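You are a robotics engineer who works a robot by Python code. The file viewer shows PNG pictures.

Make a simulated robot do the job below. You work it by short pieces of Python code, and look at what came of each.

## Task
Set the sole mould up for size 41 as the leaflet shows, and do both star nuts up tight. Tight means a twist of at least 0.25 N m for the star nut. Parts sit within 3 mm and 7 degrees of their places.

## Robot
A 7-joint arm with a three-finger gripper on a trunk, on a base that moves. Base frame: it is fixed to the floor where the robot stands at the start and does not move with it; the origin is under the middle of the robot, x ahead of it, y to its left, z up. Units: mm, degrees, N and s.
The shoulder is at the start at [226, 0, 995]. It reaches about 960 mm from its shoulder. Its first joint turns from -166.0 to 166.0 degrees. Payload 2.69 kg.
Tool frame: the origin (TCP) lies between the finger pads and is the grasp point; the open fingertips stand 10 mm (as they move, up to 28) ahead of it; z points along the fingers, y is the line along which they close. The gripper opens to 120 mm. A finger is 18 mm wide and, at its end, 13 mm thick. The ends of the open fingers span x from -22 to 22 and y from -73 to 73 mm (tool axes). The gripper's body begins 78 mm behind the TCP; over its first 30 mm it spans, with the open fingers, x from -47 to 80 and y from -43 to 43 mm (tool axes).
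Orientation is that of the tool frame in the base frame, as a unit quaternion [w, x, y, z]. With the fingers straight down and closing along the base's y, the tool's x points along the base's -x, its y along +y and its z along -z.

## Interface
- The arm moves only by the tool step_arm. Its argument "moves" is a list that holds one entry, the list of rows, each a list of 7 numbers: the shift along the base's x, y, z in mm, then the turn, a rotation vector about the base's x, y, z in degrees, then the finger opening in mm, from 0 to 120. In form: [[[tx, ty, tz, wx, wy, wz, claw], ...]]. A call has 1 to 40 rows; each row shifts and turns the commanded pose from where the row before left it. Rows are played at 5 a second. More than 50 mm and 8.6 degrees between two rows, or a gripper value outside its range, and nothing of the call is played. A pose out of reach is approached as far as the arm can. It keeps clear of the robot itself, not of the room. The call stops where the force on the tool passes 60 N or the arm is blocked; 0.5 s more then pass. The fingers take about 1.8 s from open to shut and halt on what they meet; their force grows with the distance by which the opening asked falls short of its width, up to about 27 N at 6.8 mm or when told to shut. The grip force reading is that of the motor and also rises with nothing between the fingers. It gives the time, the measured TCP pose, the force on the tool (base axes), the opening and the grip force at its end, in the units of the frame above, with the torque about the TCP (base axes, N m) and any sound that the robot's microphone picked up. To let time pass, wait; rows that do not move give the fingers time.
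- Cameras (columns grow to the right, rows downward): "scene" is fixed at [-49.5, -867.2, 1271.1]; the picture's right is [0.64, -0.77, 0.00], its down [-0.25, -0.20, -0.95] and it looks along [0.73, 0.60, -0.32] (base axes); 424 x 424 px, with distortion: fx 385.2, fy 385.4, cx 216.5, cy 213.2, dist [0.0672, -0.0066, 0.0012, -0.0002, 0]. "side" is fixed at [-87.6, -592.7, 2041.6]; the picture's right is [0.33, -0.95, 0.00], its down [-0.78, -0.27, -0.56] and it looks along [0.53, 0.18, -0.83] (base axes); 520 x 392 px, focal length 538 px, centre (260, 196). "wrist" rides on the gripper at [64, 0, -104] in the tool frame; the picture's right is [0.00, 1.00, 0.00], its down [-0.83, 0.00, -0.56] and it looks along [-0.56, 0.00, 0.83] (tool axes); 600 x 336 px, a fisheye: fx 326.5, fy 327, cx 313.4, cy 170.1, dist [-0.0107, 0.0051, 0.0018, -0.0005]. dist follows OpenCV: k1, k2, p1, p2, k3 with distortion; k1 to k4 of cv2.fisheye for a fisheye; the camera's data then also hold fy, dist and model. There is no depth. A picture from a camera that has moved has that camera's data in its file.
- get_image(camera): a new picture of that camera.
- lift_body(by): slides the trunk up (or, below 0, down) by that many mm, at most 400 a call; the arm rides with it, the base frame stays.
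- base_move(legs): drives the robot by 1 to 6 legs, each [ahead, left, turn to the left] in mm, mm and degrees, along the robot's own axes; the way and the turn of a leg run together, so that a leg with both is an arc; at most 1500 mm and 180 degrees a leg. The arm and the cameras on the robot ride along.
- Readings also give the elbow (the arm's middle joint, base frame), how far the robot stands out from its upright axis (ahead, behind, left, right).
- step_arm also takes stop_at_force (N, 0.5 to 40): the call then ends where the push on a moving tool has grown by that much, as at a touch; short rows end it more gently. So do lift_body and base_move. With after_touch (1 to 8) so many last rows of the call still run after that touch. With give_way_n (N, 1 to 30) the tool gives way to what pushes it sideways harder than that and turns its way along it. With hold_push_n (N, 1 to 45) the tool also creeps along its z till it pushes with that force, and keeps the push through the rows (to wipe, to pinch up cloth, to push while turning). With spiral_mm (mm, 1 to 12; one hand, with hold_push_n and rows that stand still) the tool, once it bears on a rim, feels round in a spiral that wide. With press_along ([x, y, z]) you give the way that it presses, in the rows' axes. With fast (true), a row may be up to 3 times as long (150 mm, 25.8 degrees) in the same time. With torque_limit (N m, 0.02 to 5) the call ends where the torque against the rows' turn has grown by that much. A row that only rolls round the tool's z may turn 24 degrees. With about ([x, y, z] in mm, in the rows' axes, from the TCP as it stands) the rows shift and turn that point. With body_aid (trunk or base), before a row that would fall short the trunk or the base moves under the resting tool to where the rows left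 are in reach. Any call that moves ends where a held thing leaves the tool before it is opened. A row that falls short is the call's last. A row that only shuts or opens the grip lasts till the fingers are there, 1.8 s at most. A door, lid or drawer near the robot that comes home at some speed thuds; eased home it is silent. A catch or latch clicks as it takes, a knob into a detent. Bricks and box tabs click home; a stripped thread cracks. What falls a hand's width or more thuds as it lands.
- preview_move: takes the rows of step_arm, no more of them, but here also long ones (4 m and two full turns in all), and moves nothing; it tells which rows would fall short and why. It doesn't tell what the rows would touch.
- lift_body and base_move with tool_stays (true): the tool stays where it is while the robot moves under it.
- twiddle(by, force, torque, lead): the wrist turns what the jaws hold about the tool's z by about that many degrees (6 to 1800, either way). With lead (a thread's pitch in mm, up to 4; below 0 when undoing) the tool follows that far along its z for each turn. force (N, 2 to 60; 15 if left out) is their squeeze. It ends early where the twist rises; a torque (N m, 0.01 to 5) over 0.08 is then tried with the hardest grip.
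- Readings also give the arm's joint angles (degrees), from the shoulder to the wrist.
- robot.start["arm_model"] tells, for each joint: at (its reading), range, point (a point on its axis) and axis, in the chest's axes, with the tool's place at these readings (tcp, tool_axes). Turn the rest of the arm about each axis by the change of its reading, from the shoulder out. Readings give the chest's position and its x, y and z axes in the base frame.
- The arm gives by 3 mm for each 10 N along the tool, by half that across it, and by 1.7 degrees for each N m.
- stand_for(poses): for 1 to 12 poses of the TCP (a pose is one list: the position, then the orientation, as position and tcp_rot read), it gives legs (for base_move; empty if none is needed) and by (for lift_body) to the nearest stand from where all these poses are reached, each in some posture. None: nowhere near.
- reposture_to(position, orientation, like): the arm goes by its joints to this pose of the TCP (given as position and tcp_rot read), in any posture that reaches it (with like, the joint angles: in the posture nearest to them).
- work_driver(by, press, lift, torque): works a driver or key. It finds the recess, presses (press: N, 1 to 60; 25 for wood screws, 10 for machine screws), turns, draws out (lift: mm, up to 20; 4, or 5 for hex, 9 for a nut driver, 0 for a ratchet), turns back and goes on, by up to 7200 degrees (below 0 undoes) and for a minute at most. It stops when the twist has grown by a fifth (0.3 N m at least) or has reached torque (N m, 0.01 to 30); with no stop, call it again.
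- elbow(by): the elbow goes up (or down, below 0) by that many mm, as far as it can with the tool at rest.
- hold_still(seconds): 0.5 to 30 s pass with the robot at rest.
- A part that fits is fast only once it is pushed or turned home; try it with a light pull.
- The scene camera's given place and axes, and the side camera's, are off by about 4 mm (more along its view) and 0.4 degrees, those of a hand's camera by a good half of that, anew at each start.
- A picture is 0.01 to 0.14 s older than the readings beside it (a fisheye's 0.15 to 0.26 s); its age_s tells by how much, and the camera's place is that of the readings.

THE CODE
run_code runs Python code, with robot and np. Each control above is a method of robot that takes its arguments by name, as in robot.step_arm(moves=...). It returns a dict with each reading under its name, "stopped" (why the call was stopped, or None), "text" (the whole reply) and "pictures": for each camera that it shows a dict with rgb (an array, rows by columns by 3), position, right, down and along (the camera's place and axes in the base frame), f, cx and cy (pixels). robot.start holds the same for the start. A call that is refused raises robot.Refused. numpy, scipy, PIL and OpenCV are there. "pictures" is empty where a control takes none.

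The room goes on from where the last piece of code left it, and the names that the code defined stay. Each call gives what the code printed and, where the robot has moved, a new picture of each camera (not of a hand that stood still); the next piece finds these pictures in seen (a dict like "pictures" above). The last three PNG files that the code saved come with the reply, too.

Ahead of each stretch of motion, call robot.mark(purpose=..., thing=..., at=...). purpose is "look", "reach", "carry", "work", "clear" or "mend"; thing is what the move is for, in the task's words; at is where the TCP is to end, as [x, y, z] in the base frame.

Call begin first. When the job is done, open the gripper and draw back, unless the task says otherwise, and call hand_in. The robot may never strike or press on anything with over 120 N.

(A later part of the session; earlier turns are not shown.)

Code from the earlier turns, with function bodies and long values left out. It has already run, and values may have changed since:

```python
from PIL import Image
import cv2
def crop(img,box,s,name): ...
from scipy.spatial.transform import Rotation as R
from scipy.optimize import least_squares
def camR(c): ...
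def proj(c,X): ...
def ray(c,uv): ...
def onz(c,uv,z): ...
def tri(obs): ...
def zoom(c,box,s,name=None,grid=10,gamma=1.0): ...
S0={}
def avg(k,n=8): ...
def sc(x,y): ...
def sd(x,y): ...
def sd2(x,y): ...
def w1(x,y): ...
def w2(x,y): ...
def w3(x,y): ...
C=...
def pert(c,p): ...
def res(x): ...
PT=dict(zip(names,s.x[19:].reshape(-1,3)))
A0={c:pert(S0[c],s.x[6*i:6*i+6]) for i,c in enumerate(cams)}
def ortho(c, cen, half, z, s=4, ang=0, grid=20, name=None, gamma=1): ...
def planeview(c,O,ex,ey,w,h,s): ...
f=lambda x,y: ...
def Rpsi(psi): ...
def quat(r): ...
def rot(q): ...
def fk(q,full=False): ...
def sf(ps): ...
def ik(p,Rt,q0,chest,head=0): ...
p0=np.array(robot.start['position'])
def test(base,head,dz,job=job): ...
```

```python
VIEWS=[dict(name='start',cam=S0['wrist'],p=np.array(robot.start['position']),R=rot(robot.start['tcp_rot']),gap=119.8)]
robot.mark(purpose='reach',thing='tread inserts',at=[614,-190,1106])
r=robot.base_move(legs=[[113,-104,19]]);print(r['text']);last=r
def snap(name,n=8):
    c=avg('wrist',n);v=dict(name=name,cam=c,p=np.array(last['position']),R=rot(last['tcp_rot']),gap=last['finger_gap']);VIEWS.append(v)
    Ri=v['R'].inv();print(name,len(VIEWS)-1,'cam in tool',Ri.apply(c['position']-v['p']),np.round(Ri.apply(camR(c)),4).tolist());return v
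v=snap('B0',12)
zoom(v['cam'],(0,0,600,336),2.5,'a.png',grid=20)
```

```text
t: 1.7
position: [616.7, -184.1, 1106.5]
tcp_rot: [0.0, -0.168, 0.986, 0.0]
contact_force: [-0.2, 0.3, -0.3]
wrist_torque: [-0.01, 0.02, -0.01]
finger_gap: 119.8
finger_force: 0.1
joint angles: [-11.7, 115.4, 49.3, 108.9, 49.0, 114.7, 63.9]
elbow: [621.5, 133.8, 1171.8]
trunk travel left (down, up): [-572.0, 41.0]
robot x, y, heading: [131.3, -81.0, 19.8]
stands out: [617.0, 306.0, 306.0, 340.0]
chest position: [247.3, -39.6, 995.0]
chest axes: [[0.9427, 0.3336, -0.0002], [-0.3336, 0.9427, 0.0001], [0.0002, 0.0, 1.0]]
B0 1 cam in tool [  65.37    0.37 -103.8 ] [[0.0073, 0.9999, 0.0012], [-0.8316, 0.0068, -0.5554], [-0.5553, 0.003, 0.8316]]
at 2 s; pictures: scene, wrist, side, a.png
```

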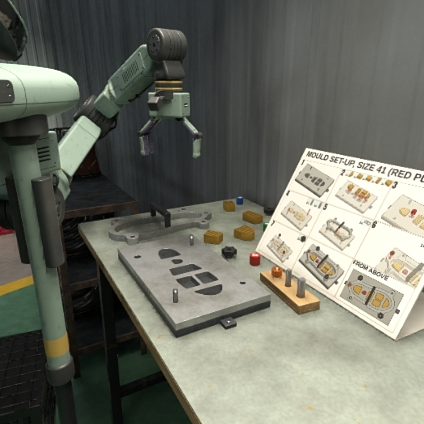

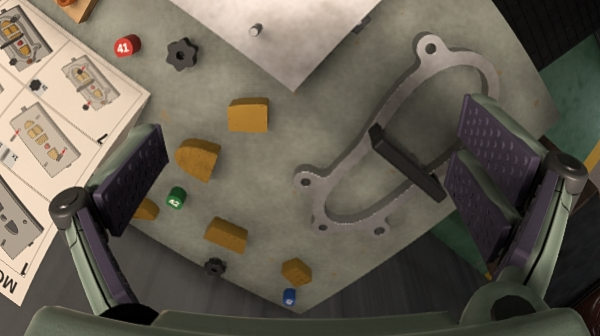

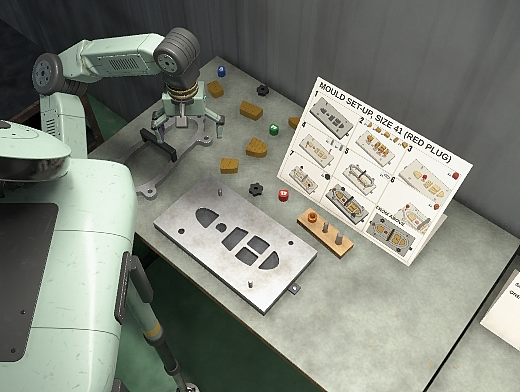

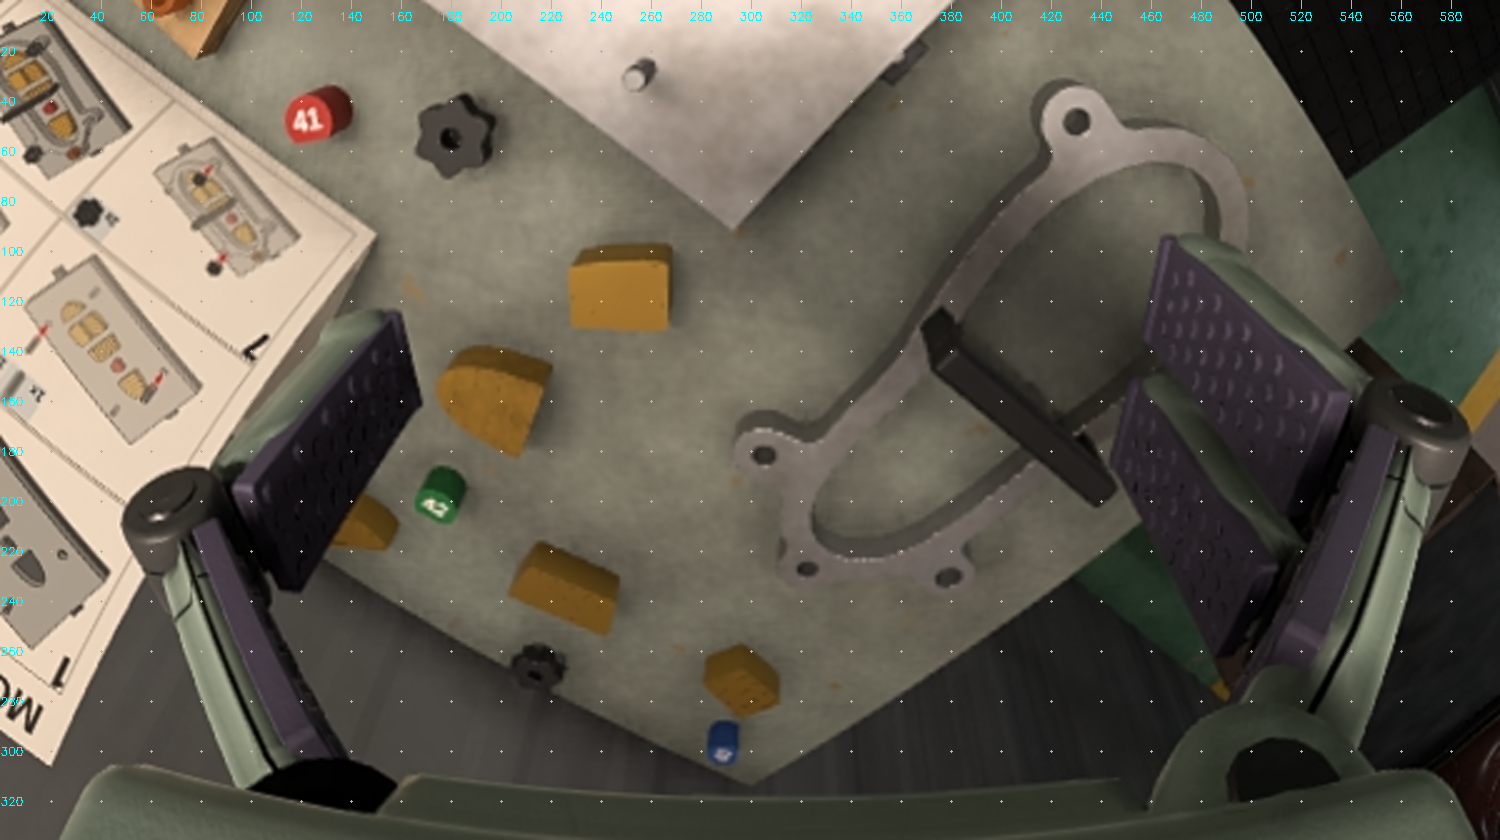

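```python
c=VIEWS[1]['cam']
zoom(c,(100,10,310,190),7,'a.png',grid=10,gamma=.8)
zoom(c,(160,165,400,320),6,'b.png',grid=10,gamma=.7)
S1={k:avg(k,3) for k in ['scene','side']}
zoom(S1['side'],(100,100,230,210),9,'c.png',grid=10,gamma=.7)
```

```text
at 2 s; pictures: a.png, b.png, c.png
```

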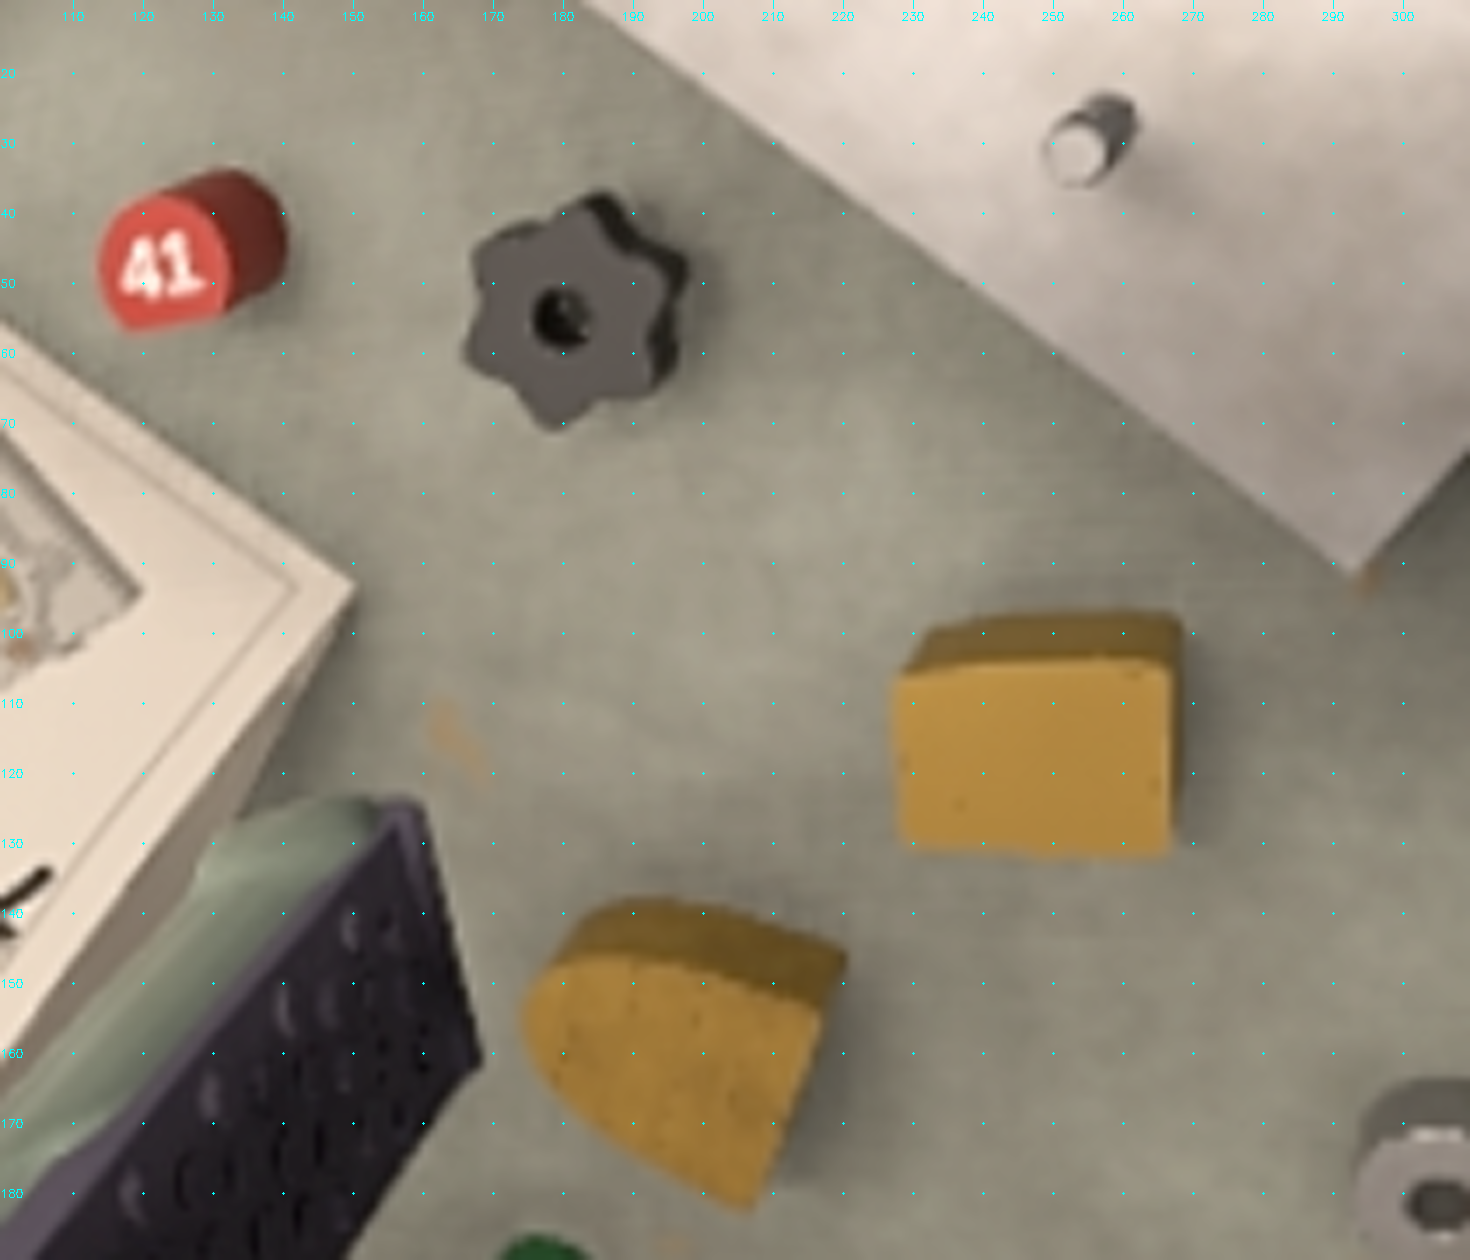

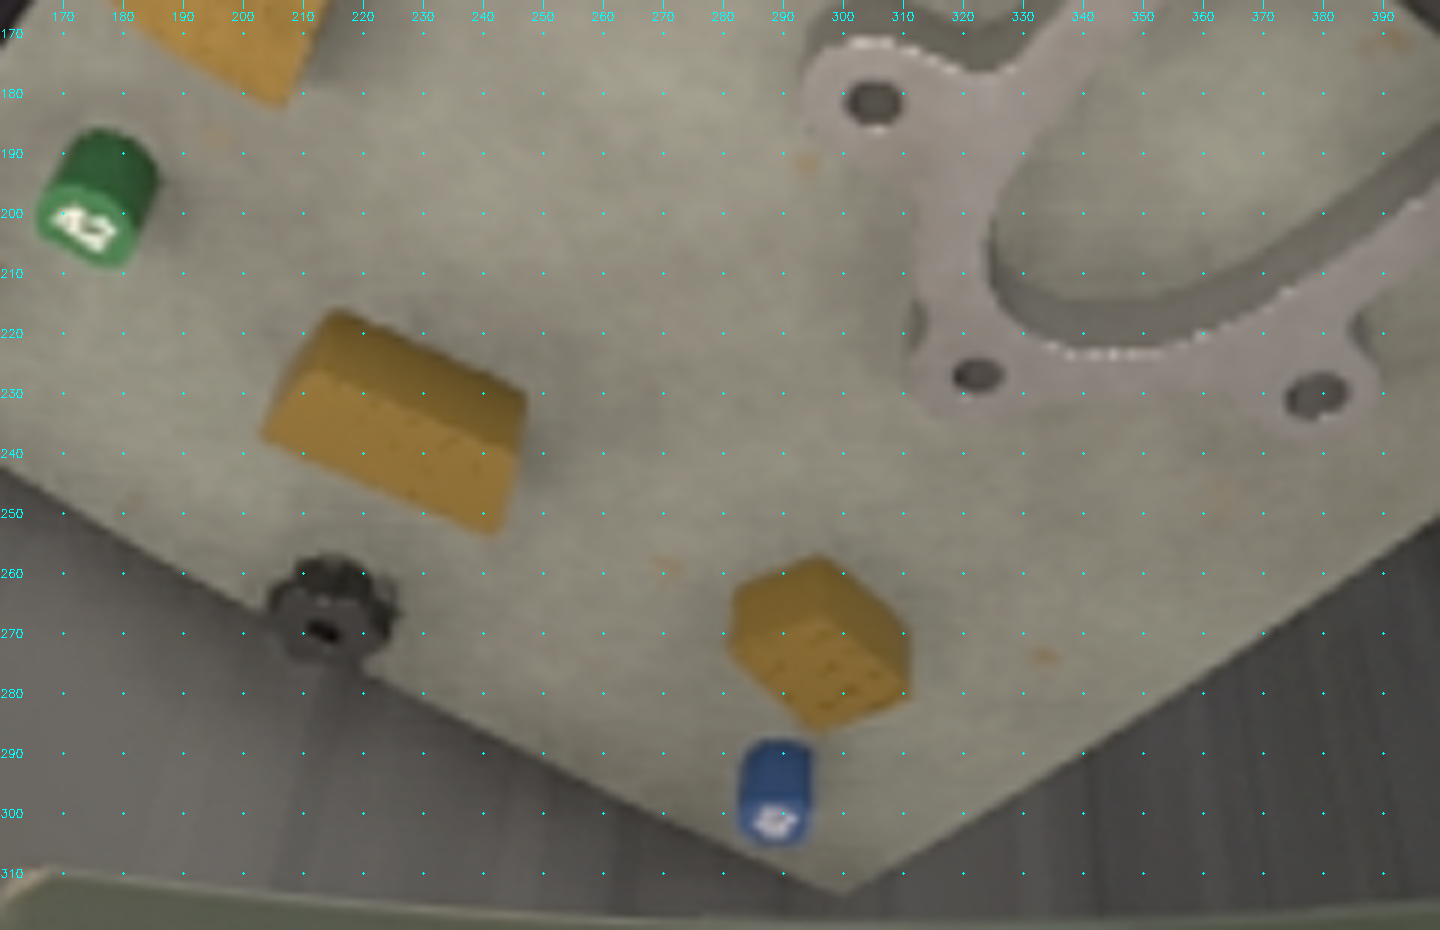

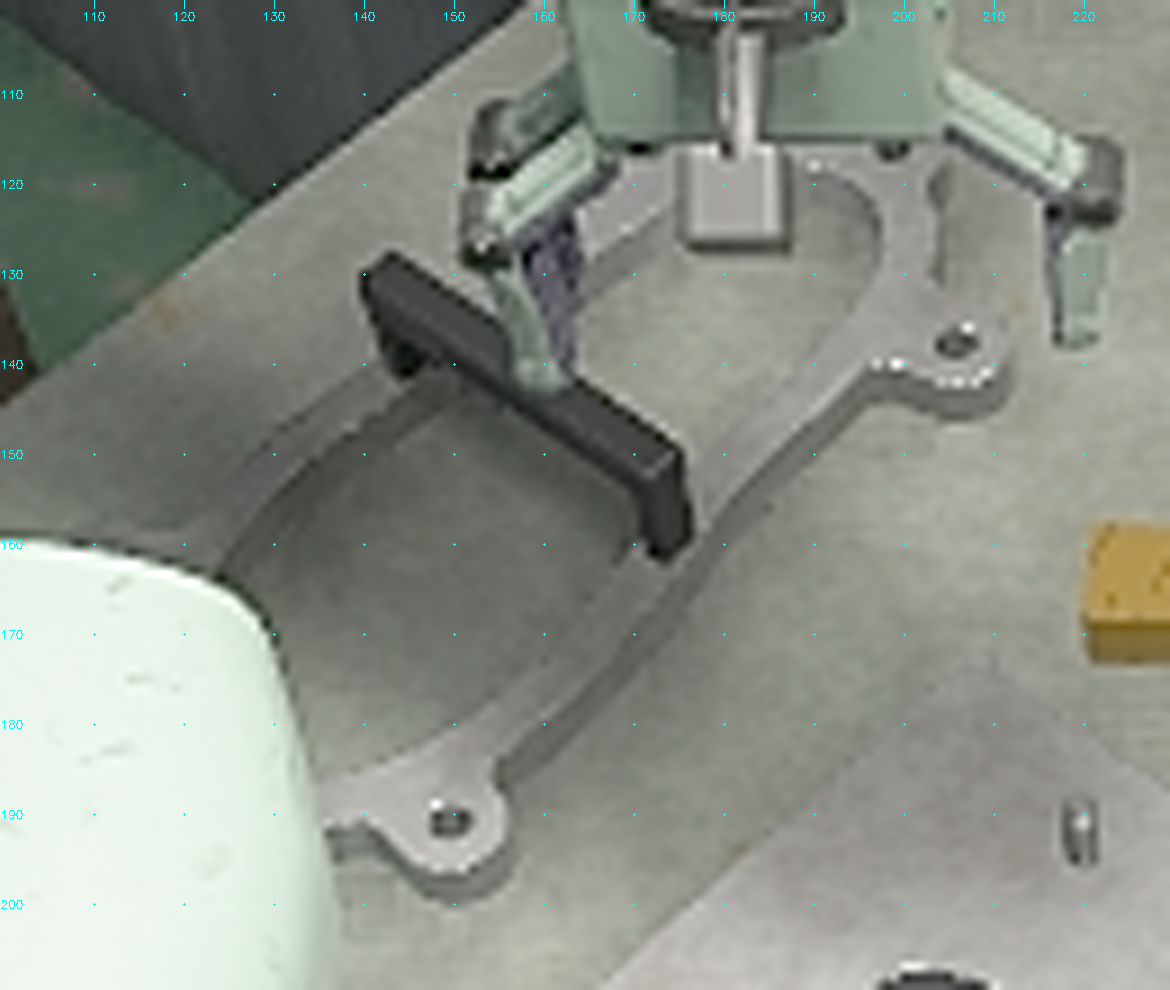

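```python
def Z(x0,y0,s): return lambda x,y: np.array([x0+x/s-.5,y0+y/s-.5])
for k in C:
    if 'wrist' in C[k]: C[k][0]=C[k].pop('wrist')
a=Z(100,10,7);b=Z(160,165,6);cc=Z(100,100,9)
C['red'][1]=a(163,265);C['nut1'][1]=a(562,318);C['stud1top'][1]=a(1075,155);C['stud1bot'][1]=a(1108,121);C['leafBL'][1]=a(358,587);C['spot'][1]=a(459,745)
C['cornFL']={0:w2(740,1070),1:a(1353,577),'side':cc(970,657)}
C['fr_a'][1]=b(874,104);C['fr_b'][1]=b(1317,396);C['fr_c'][1]=b(978,375);C['blue'][1]=b(775,821);C['green'][1]=b(84,228)
C['nut2']={1:b(323,631),'side':sd2(582,272)}
C['fr_e']={1:Z(0,0,2.5)(1077,121),'side':cc(451,821),'scene':sc(227,310)}
C['spot2']={1:b(1044,657),'side':sd2(37,260)}
C['spot3']={1:b(807,164),'side':sd2(184,629)}
C['spot4']={1:b(668,567),'side':sd2(316,336)}
C['tcorner']={1:b(843,895),'side':sd2(218,6)}
# insert top corners
C['A1']={1:a(1170,855),0:w3(808,294),'side':sd2(252,822)}
C['A2']={1:a(902,849),0:w3(665,323),'side':sd2(385,832)}
C['H1']={1:a(751,1216),0:w3(626,487),'side':sd2(508,653)}
GROUP={'plate':['holeBig','holeSmall','cornNL','cornFR','cornNR','cornFL','stud1bot','stud2bot'],'table':['spot','spot2','spot3','spot4','tcorner','blkb'],'frame':['fr_a','fr_b','fr_c','fr_d','fr_e'],'ins':['A1','A2','H1']}
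def wcorr(c,m,n=None):
    Rc=camR(c);d=dict(c)
    Rn=R.from_rotvec(np.radians(m[3:6])).as_matrix()@Rc
    d['position']=c['position']+Rc.T@m[:3];d['right'],d['down'],d['along']=Rn
    if len(m)>6: d['f']=c['f']*(1+m[6]/100);d['fy']=c['fy']*(1+m[6]/100)
    return d if n is None else pert(d,n)
def BA(verbose=True,zprior={}):
    global MNT,FIX,VN,PT,ZG
    names=[k for k in C if len(C[k])>1];vs=sorted({c for k in names for c in C[k] if not isinstance(c,str)});G=list(GROUP)
    def cams_(x):
        cs={'scene':pert(S0['scene'],x[:6]),'side':pert(S0['side'],x[6:12])}
        for i,v in enumerate(vs): cs[v]=wcorr(VIEWS[v]['cam'],x[12:19],x[19+6*i:25+6*i])
        return cs
    n0=19+6*len(vs);n1=n0+len(G)
    c0=cams_(np.zeros(n0))
    X0=np.array([tri([(c0[c],u) for c,u in C[k].items()])[0] for k in names])
    obs={c:([i for i,k in enumerate(names) if c in C[k]],np.array([C[k][c] for k in names if c in C[k]])) for c in c0}
    gi=[[names.index(k) for k in GROUP[g] if k in names] for g in G]
    sig=np.array([4,4,4,.4,.4,.4]*2+[2,2,2,.25,.25,.25,.1]+[.25,.25,.25,.04,.04,.04]*len(vs))
    def res(x):
        cs=cams_(x);X=x[n1:].reshape(-1,3);r=[]
        for c,(ii,uv) in obs.items(): r.append(((proj(cs[c],X[ii])-uv)/(.3 if isinstance(c,str) else .35)).ravel())
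        for j,ii in enumerate(gi):
            r.append((X[ii,2]-x[n0+j])/.3)
            if G[j] in zprior: r.append([(x[n0+j]-zprior[G[j]])/.4])
        r.append(x[:n0]/sig);return np.concatenate(r)
    s=least_squares(res,np.r_[np.zeros(n0),[X0[ii,2].mean() for ii in gi],X0.ravel()],loss='soft_l1',f_scale=1.5)
    x=s.x;MNT=x[12:19];FIX={'scene':x[:6],'side':x[6:12]};VN={v:x[19+6*i:25+6*i] for i,v in enumerate(vs)}
    PT=dict(zip(names,x[n1:].reshape(-1,3)));ZG=dict(zip(G,x[n0:n1]))
    sd_=np.sqrt(np.diag(np.linalg.inv(s.jac.T@s.jac)))
    print('rms',np.sqrt(np.mean(s.fun**2)).round(2),'MNT',MNT,'+-',sd_[12:19]);print({k:round(v,1) for k,v in ZG.items()},sd_[n0:n1])
    cs=cams_(x)
    for k in names:
        e={c:np.round(proj(cs[c],PT[k])-u,1).tolist() for c,u in C[k].items() if np.abs(proj(cs[c],PT[k])-u).max()>.8}
        if verbose or e: print(k,PT[k],e or '')
def W(i): 
    if i<0:i+=len(VIEWS)
    return wcorr(VIEWS[i]['cam'],MNT,VN.get(i))
def F(k,c=None): return pert(c if c is not None else S0[k],FIX[k])
BA();print(FIX,VN)
ortho(W(1),(870,-220),(175,185),ZG['ins'],3.5,name='a.png',grid=20,gamma=.7);
```

```text
rms 0.54 MNT [ 2.27  0.85  0.71  0.15 -0.21 -0.2   0.01] +- [1.74 1.56 1.76 0.13 0.14 0.15 0.1 ]
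{'plate': np.float64(870.9), 'table': np.float64(840.7), 'frame': np.float64(860.6), 'ins': np.float64(865.2)} [2.29 2.53 2.56 2.58]
holeBig [ 487.35 -185.69  870.91] 
holeSmall [ 544.69 -455.17  870.82] 
cornNL [ 488.27 -106.37  870.8 ] 
cornFR [ 543.37 -524.87  870.91] 
cornNR [ 351.74 -450.2   870.88] 
nut1 [ 677.19 -317.61  863.43] 
red [ 684.38 -392.44  866.07] 
fr_a [ 796.59 -126.46  860.57] 
fr_b [846.17   8.44 860.53] 
fr_c [866.46 -75.69 860.52] 
fr_d [630.54  88.62 860.58] 
stud1top [ 622.08 -238.56  896.4 ] 
stud1bot [ 621.73 -238.48  871.06] 
stud2bot [ 402.79 -398.75  870.9 ] 
bolt [ 442.35 -497.13  848.27] 
bush [ 633.38 -484.61  877.99] 
pinS [ 610.52 -525.49  897.87] 
pinB [ 589.28 -565.42  899.12] 
pinSb [ 611.54 -526.1   860.07] 
pinBb [ 591.63 -565.61  859.91] 
blk [ 555.31 -581.2   859.88] 
blkb [ 556.75 -581.54  840.65] 
leafBL [ 744.37 -354.8   844.62] 
leafTL [ 884.66 -408.61 1106.43] 
leafBR [ 590.73 -747.63  842.95] 
spot [ 772.7  -331.93  840.63] 
blue [1069.91  -66.96  864.72] 
green [ 894.35 -297.31  865.5 ] 
cornFL [ 679.11 -180.66  870.86] 
nut2 [1029.39 -217.3   863.48] 
fr_e [577.74 -54.8  860.62] 
spot2 [989.34  -7.23 840.66] 
spot3 [ 832.86 -131.32  840.66] 
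spot4 [ 986.79 -124.82  840.67] 
tcorner [1145.27  -20.89  840.64] 
A1 [ 739.73 -194.95  865.23] 
A2 [ 753.02 -239.67  865.2 ] 
H1 [ 841.59 -252.57  865.26] 
{'scene': array([ 1.15, -2.53, -1.39, -0.06,  0.04, -0.26]), 'side': array([-2.15,  0.69,  1.92, -0.16,  0.35, -0.17])} {0: array([ 0.07, -0.02,  0.02,  0.  , -0.02,  0.01]), 1: array([-0.07,  0.03, -0.02, -0.  ,  0.02, -0.01])}
at 2 s; pictures: a.png
```

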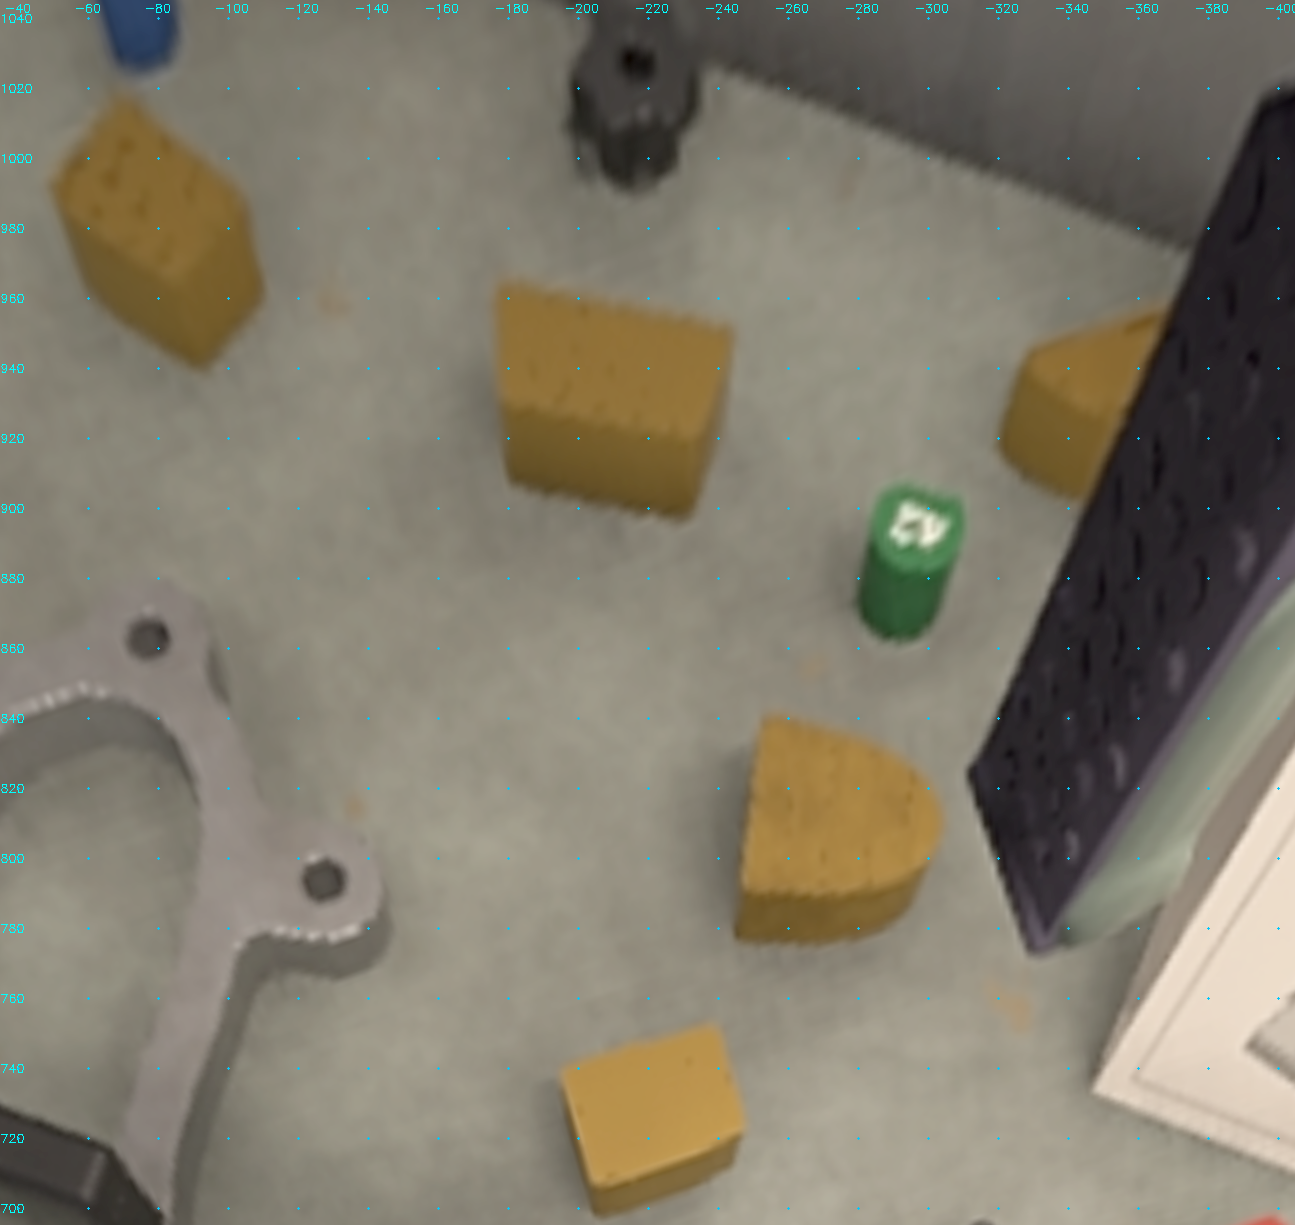

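```python
def toolcam(i):
    v=VIEWS[i];c=dict(wcorr(v['cam'],MNT));Ri=v['R'].inv()
    c['position']=Ri.apply(c['position']-v['p'])
    for k in ['right','down','along']: c[k]=Ri.apply(c[k])
    return c
im1=zoom(VIEWS[1]['cam'],(85,110,185,245),7,None,grid=10,gamma=.55)
im2=zoom(VIEWS[0]['cam'],(435,85,555,220),7,None,grid=10,gamma=.55)
Image.fromarray(np.hstack([im1,im2])).save('a.png')
tc=toolcam(1)
for X in [[9,-60,10],[-9,-60,10],[22,60,10],[4,60,10],[-4,60,10],[-22,60,10],[0,0,0],[0,0,28]]: print(X,proj(tc,X))
from scipy import ndimage as ndi
from scipy.spatial import cKDTree
def samp(img,uv,order=1):
    return np.stack([ndi.map_coordinates(img[...,k].astype(float),[uv[...,1],uv[...,0]],order=order,mode='nearest') for k in range(3)],-1)
def resample(P,step=1.):
    Q=np.vstack([P,P[:1]]);d=np.r_[0,np.cumsum(np.linalg.norm(np.diff(Q,axis=0),axis=1))];t=np.linspace(0,d[-1],int(d[-1]/step),endpoint=False)
    return np.stack([np.interp(t,d,Q[:,0]),np.interp(t,d,Q[:,1])],-1)
def normals(P,sg=1.):
    T=ndi.gaussian_filter1d(P,sg,axis=0,order=1,mode='wrap');N=np.stack([T[:,1],-T[:,0]],-1);N/=np.linalg.norm(N,axis=1,keepdims=True)
    return N*np.sign(np.sum(N*(P-P.mean(0))))
def rot2(a): a=np.radians(a);return np.array([[np.cos(a),-np.sin(a)],[np.sin(a),np.cos(a)]])
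def place(P,pose): return P@rot2(pose[2]).T+np.asarray(pose[:2])
def z3(P,z): return np.concatenate([P,np.full(P.shape[:-1]+(1,),float(z))],-1)
def edges(c,Pw,N,z,rng=2.5,feat=lambda v:v.mean(-1),sg=.5,sign=1):
    t=np.arange(-rng-2,rng+2.01,.1);X=Pw[:,None]+N[:,None]*t[None,:,None]
    uv=proj(c,z3(X,z));v=samp(c['rgb'],uv)
    if feat is None: g=np.linalg.norm(ndi.gaussian_filter1d(v,sg*10,axis=1,order=1),axis=-1)*10
    else: g=sign*ndi.gaussian_filter1d(feat(v),sg*10,axis=1,order=1)*10
    g=ndi.gaussian_filter1d(g,.8,axis=0,mode='wrap');g=g[:,20:-20];t=t[20:-20];j=g.argmax(1)
    h,w=c['rgb'].shape[:2];ins=(uv[...,0]>0).all(1)&(uv[...,1]>0).all(1)&(uv[...,0]<w-1).all(1)&(uv[...,1]<h-1).all(1)
    return t[j],g.max(1)*((j>0)&(j<len(t)-1)&ins)
cs=np.array([PT[k][:2] for k in ['cornNL','cornFL','cornFR','cornNR']]);pc=cs.mean(0)
u=(cs[0]-cs[3]+cs[1]-cs[2]);pa=np.degrees(np.arctan2(u[1],u[0]))-90;PL=np.r_[pc,pa];print(PL,np.linalg.norm(u)/2)
POCK={};seed={'heel':(-3,92),'plug':(0,40),'mid':(-3,-4),'far':(22,-61),'near':(-20,-61),'toe':(5,-113)}
o=ortho(W(0),pc,(110,190),ZG['plate'],4,ang=pa,grid=0).mean(-1)
lab,_=ndi.label(o<175)
for k,(x,y) in seed.items():
    m=(lab==lab[int((110-x)*4),int((190-y)*4)]).astype(np.uint8)
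    ct=max(cv2.findContours(m,cv2.RETR_EXTERNAL,cv2.CHAIN_APPROX_NONE)[0],key=len)[:,0].astype(float)
    Pk=resample(ndi.gaussian_filter1d(np.stack([110-ct[:,1]/4,190-ct[:,0]/4],-1),3,axis=0,mode='wrap'))
    Pw=place(Pk,PL);N=normals(Pw);t,g=edges(W(0),Pw,N,ZG['plate'],1.5)
    Pk=(Pw+N*ndi.gaussian_filter1d(t,1.5,mode='wrap')[:,None]-pc)@rot2(pa);POCK[k]=resample(Pk);print(k,len(Pk),Pk.min(0),Pk.max(0))
```

```text
[9, -60, 10] [161.02 127.49]
[-9, -60, 10] [169.87 163.85]
[22, 60, 10] [456.66  98.94]
[4, 60, 10] [448.24 138.68]
[-4, 60, 10] [444.4  154.97]
[-22, 60, 10] [435.83 188.43]
[0, 0, 0] [304.17 158.15]
[0, 0, 28] [305.46 125.17]
[ 515.62 -315.53  -21.59] 369.9808798003262
heel 186 [-29.52  68.63] [ 22.81 124.86]
plug 85 [-12.59  27.56] [11.95 55.38]
mid 196 [-36.88 -21.32] [33.49 14.47]
far 161 [  3.98 -85.11] [ 41.72 -36.53]
near 160 [-40.   -85.05] [ -2.22 -36.43]
toe 158 [ -26.32 -133.79] [  35.64 -100.26]
at 2 s; pictures: a.png
```

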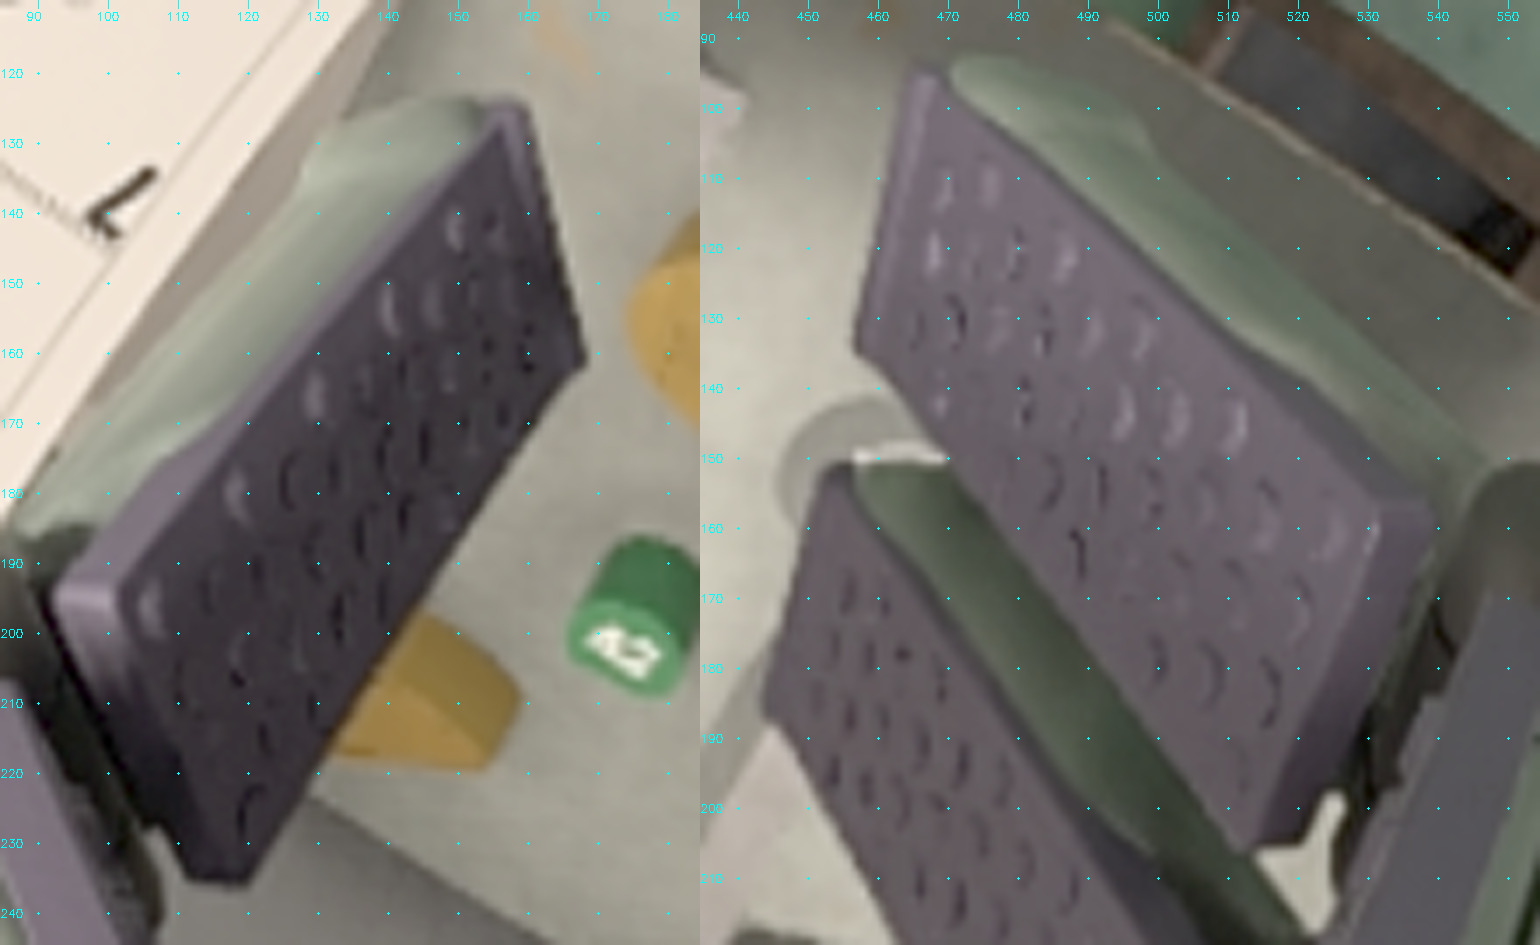

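```python
def cen(P):
    m=cv2.moments(P.astype(np.float32));return np.array([m['m10'],m['m01']])/m['m00']
PC={k:cen(v) for k,v in POCK.items()};SH={k:POCK[k]-PC[k] for k in POCK}
print(PC,{k:round(cv2.contourArea(v.astype(np.float32))) for k,v in POCK.items()})
def widths(P,ys):
    o=[]
    for y in ys:
        a=P[(P[:,0]>0)&(abs(P[:,1]-y)<2.5)];b=P[(P[:,0]<0)&(abs(P[:,1]-y)<2.5)]
        o.append(np.polyval(np.polyfit(a[:,1],a[:,0],1),y)-np.polyval(np.polyfit(b[:,1],b[:,0],1),y))
    return np.array(o)
ys=[-18,-12,-6,0,6,12,17]
print('near',widths(SH['near'],ys));print('far180',widths(-SH['far'],ys))
def fit(cams,P,pose,z,off=0,its=(3,2,1.2),feat=None,sign=1,mask=None,fixoff=False,fixang=False,freez=False,gmin=3,sg=.5,ret=False):
    if isinstance(cams,dict): cams=[cams]
    x=np.r_[pose,off,z].astype(float);N0=normals(P)
    for rng in its:
        D=[]
        for c in cams:
            Pw=place(P+N0*x[3],x);N=N0@rot2(x[2]).T
            t,g=edges(c,Pw,N,x[4],rng,feat,sg,sign);ok=g>gmin
            if mask is not None: ok&=mask(c,Pw,N,P)
            E=Pw+N*t[:,None];D.append((c,ok,proj(c,z3(E[ok],x[4])),np.sqrt(np.minimum(g[ok],25)/25)))
        def rs(y,w_=True):
            r=[np.sum((onz(c,uv,y[4])[:,:2]-place(P+N0*y[3],y)[ok])*(N0@rot2(y[2]).T)[ok],1)*(w if w_ else 1) for c,ok,uv,w in D]
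            return np.r_[np.concatenate(r),(y[2]-pose[2])*(100 if fixang else .001),(y[3]-off)*(100 if fixoff else .01),(y[4]-z)*(.01 if freez else 100)]
        x=least_squares(rs,x,loss='cauchy',f_scale=.25).x
    e=rs(x,False)[:-3];print('fit',x,'n',len(e),'of',len(P)*len(cams),'med',np.median(abs(e)).round(3))
    if ret: return x,[(onz(c,uv,x[4])[:,:2]-x[:2])@rot2(x[2]) for c,ok,uv,w in D]
    return x
def showfit(c,P,x,half=45,s=7,gamma=.8,pts=None):
    im=ortho(c,x[:2],half,x[4],s,grid=10,gamma=gamma);Pw=place(P+normals(P)*x[3],x)
    for p in Pw: cv2.circle(im,(int(round((half-(p[1]-x[1]))*s)),int(round((half-(p[0]-x[0]))*s))),1,(255,0,255),-1)
    return im
def save(name,*ims): Image.fromarray(np.hstack(ims)).save(name)
xa,Ea=fit(W(1),SH['near'],[729,-221,16],ZG['ins'],-1,ret=True);xb=fit(W(1),SH['far'],[729,-221,196],ZG['ins'],-1)
print('A',widths(Ea[0],ys))
xh=fit(W(1),SH['heel'],[814,-274,173],ZG['ins'],-1)
xm=fit(W(1),SH['mid'],[942,-210,79],ZG['ins'],-1)
save('a.png',showfit(W(1),SH['near'],xa),showfit(W(1),SH['far'],xb))
save('b.png',showfit(W(1),SH['heel'],xh),showfit(W(1),SH['mid'],xm))
```

```text
{'heel': array([-3.11, 93.19]), 'plug': array([-1.01, 41.51]), 'mid': array([-2.5 , -3.99]), 'far': array([ 22.44, -61.08]), 'near': array([-20.58, -60.31]), 'toe': array([   5.4 , -114.11])} {'heel': 2319, 'plug': 548, 'mid': 2272, 'far': 1710, 'near': 1701, 'toe': 1487}
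near [33.73 35.34 35.95 36.24 36.44 37.36 36.86]
far180 [34.76 35.23 35.89 36.52 37.28 36.6  36.6 ]
fit [ 729.58 -221.54   15.87   -0.44  865.23] n 158 of 159 med 0.172
fit [ 729.61 -221.72  195.52   -0.48  865.23] n 156 of 160 med 0.217
A [32.79 34.07 34.58 35.75 36.2  36.57 36.34]
fit [ 812.81 -273.06  172.94   -0.42  865.23] n 180 of 184 med 0.187
fit [ 942.06 -208.8    78.52   -0.43  865.23] n 176 of 195 med 0.317
at 2 s; pictures: a.png, b.png
```

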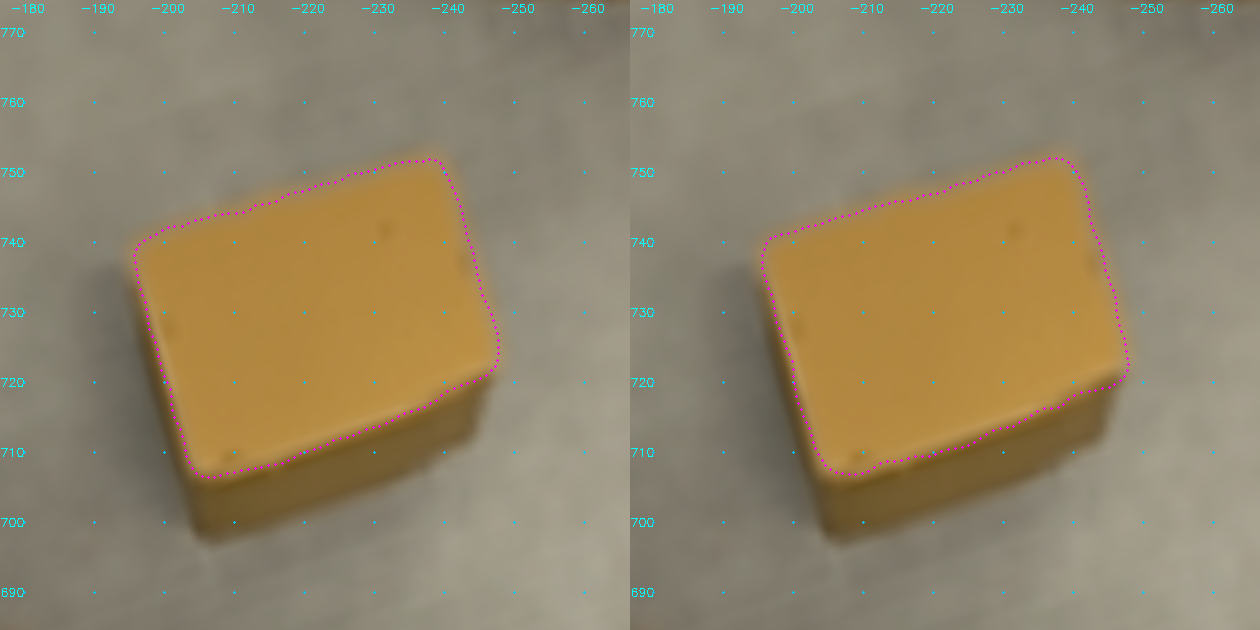

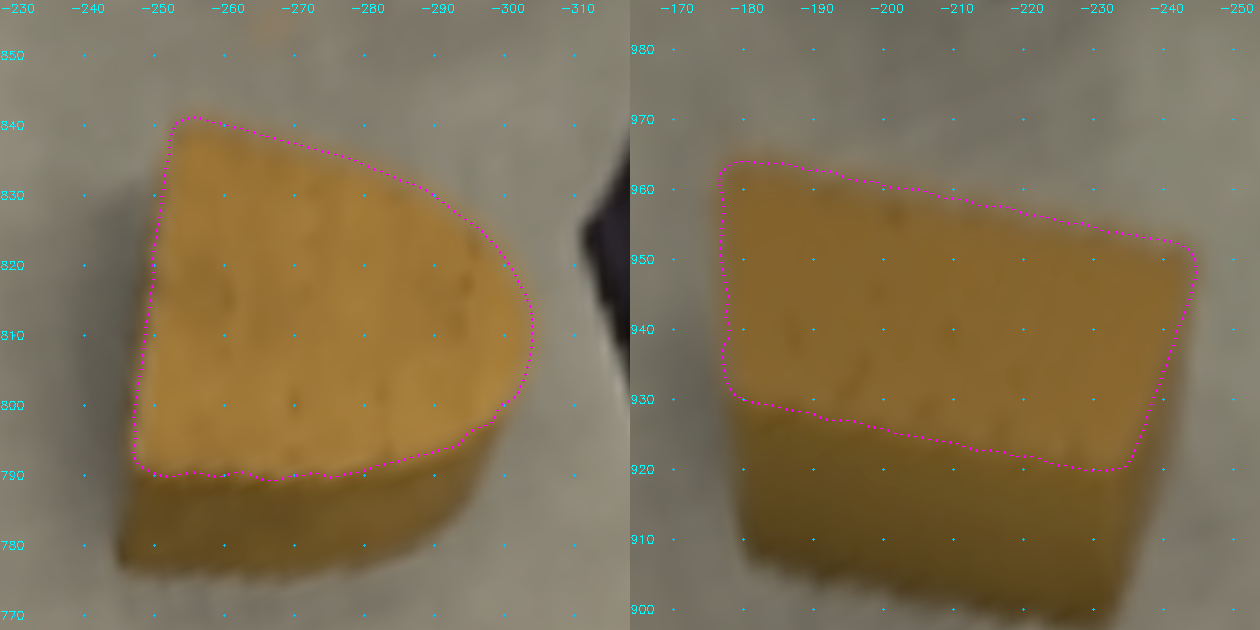

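```python
print(last['tcp_rot'],last['position'])
def cur():
    Rm=rot(last['tcp_rot']);y=Rm.apply([0,1,0]);return np.array(last['position'],float),Rm,np.degrees(np.arctan2(-y[0],y[1]))
PSI=19.4;GAP=120.
def unwrap(a,ref): return a+360*np.round((ref-a)/360)
def plan(wps,v=42,w=8.2,rnd=25,ease=True):
    # wps: x,y,z,psi,gap ; smooth path with rounded corners
    p,Rm,ps=cur();ps=unwrap(ps,PSI)
    Q=np.array([list(p)+[ps,GAP]]+[list(a) for a in wps],float)
    def dur(D): return np.maximum(np.maximum(np.linalg.norm(D[:,:3],axis=1)/v,abs(D[:,3])/w),abs(D[:,4])/13)
    T=np.r_[0,np.cumsum(np.maximum(dur(np.diff(Q,axis=0)),1e-3))]
    t=np.linspace(0,T[-1],600);Y=np.stack([np.interp(t,T,Q[:,i]) for i in range(5)],-1)
    if len(wps)>1 and rnd:
        sg=min(rnd/v/2/(t[1]-t[0]),60);k=int(4*sg)+1
        Yp=np.vstack([2*Y[0]-Y[k:0:-1],Y,2*Y[-1]-Y[-2:-k-2:-1]]);Y=ndi.gaussian_filter1d(Yp,sg,axis=0)[k:-k];Y[0]=Q[0];Y[-1]=Q[-1]
    S=np.r_[0,np.cumsum(dur(np.diff(Y,axis=0))+1e-9)]
    n=1
    while True:
        wt=np.ones(n)
        if ease and n>1: wt[0]=.55;wt[-1]=.45
        if wt.sum()>=S[-1]: break
        n+=1
    s=np.r_[0,np.cumsum(wt)]/wt.sum()*S[-1];K=np.stack([np.interp(s,S,Y[:,i]) for i in range(5)],-1)
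    tilt=(Rm*Rpsi(ps).inv()).as_rotvec();rows=[];Rp=Rm
    for i in range(1,n+1):
        Rn=R.from_rotvec(tilt*(1-i/n))*Rpsi(K[i,3])
        rows.append([float(a) for a in np.r_[K[i,:3]-K[i-1,:3],(Rn*Rp.inv()).as_rotvec(degrees=True),np.clip(K[i,4],0,120)]]);Rp=Rn
    return rows
def rep(r):
    p,Rm,ps=cur();z=Rm.apply([0,0,1])
    print('t',r['t'],'pos',p,'psi %.2f'%unwrap(ps,PSI),'tilt',np.degrees(z[:2]),'F',r['contact_force'],'T',r['wrist_torque'],'gap',r['finger_gap'],r['finger_force'],'\n   q',r['joint angles'],'elb',r['elbow'],'trunk',r['trunk travel left (down, up)'],'STOP',r['stopped'])
    known=('t:','position','tcp_rot','contact_force','wrist_torque','finger_','joint angles','elbow','trunk travel','robot x','stands out','chest ')
    for l in r['text'].split('\n'):
        if not l.startswith(known): print('   >>',l)
def step(rows,**kw):
    global last,PSI,GAP
    r=robot.step_arm(moves=[[[float(a) for a in b] for b in rows]],**kw);last=r;GAP=rows[-1][6]
    PSI=unwrap(cur()[2],PSI+(sum(a[5] for a in rows) if not r['stopped'] else 0));rep(r);return r
def go(wps,v=42,w=8.2,rnd=25,**kw):
    rows=plan(wps,v,w,rnd);pv=robot.preview_move(moves=[rows])['text']
    if 'would fall short: row' in pv: print(pv);raise RuntimeError('short')
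    return step(rows,**kw)
def mark(p,t,at): robot.mark(purpose=p,thing=t,at=[float(round(a,1)) for a in at[:3]])
g=place(np.array([0.5,3.55]),xh);print(g)
mark('reach','heel insert',[*g,882])
go([[g[0]-15,g[1]+8,975,-5,80],[*g,935,xh[2]-180,76]])
v=snap('heel hover')
zoom(v['cam'],(0,0,600,336),2.5,'a.png',grid=20,gamma=.8)
```

```text
[0.0, -0.168, 0.986, 0.0] [616.7, -184.1, 1106.5]
[ 811.87 -276.52]
t 3.9 pos [ 810.9 -275.2  934.8] psi -7.00 tilt [-0.11  0.12] F [0.2, -0.4, 0.1] T [0.0, -0.01, 0.01] gap 75.8 0.1 
   q [3.8, 103.8, 78.4, 87.9, 76.3, 101.8, 111.8] elb [688.5, 55.3, 1088.5] trunk [-572.0, 41.0] STOP None
   >> joints allow a turn about the tool's z of: [60.0, -290.0]
heel hover 2 cam in tool [  63.73   -1.15 -102.97] [[0.0052, 1.0, 0.0026], [-0.8306, 0.0058, -0.5569], [-0.5568, 0.0008, 0.8307]]
at 4 s; pictures: scene, wrist, side, a.png
```

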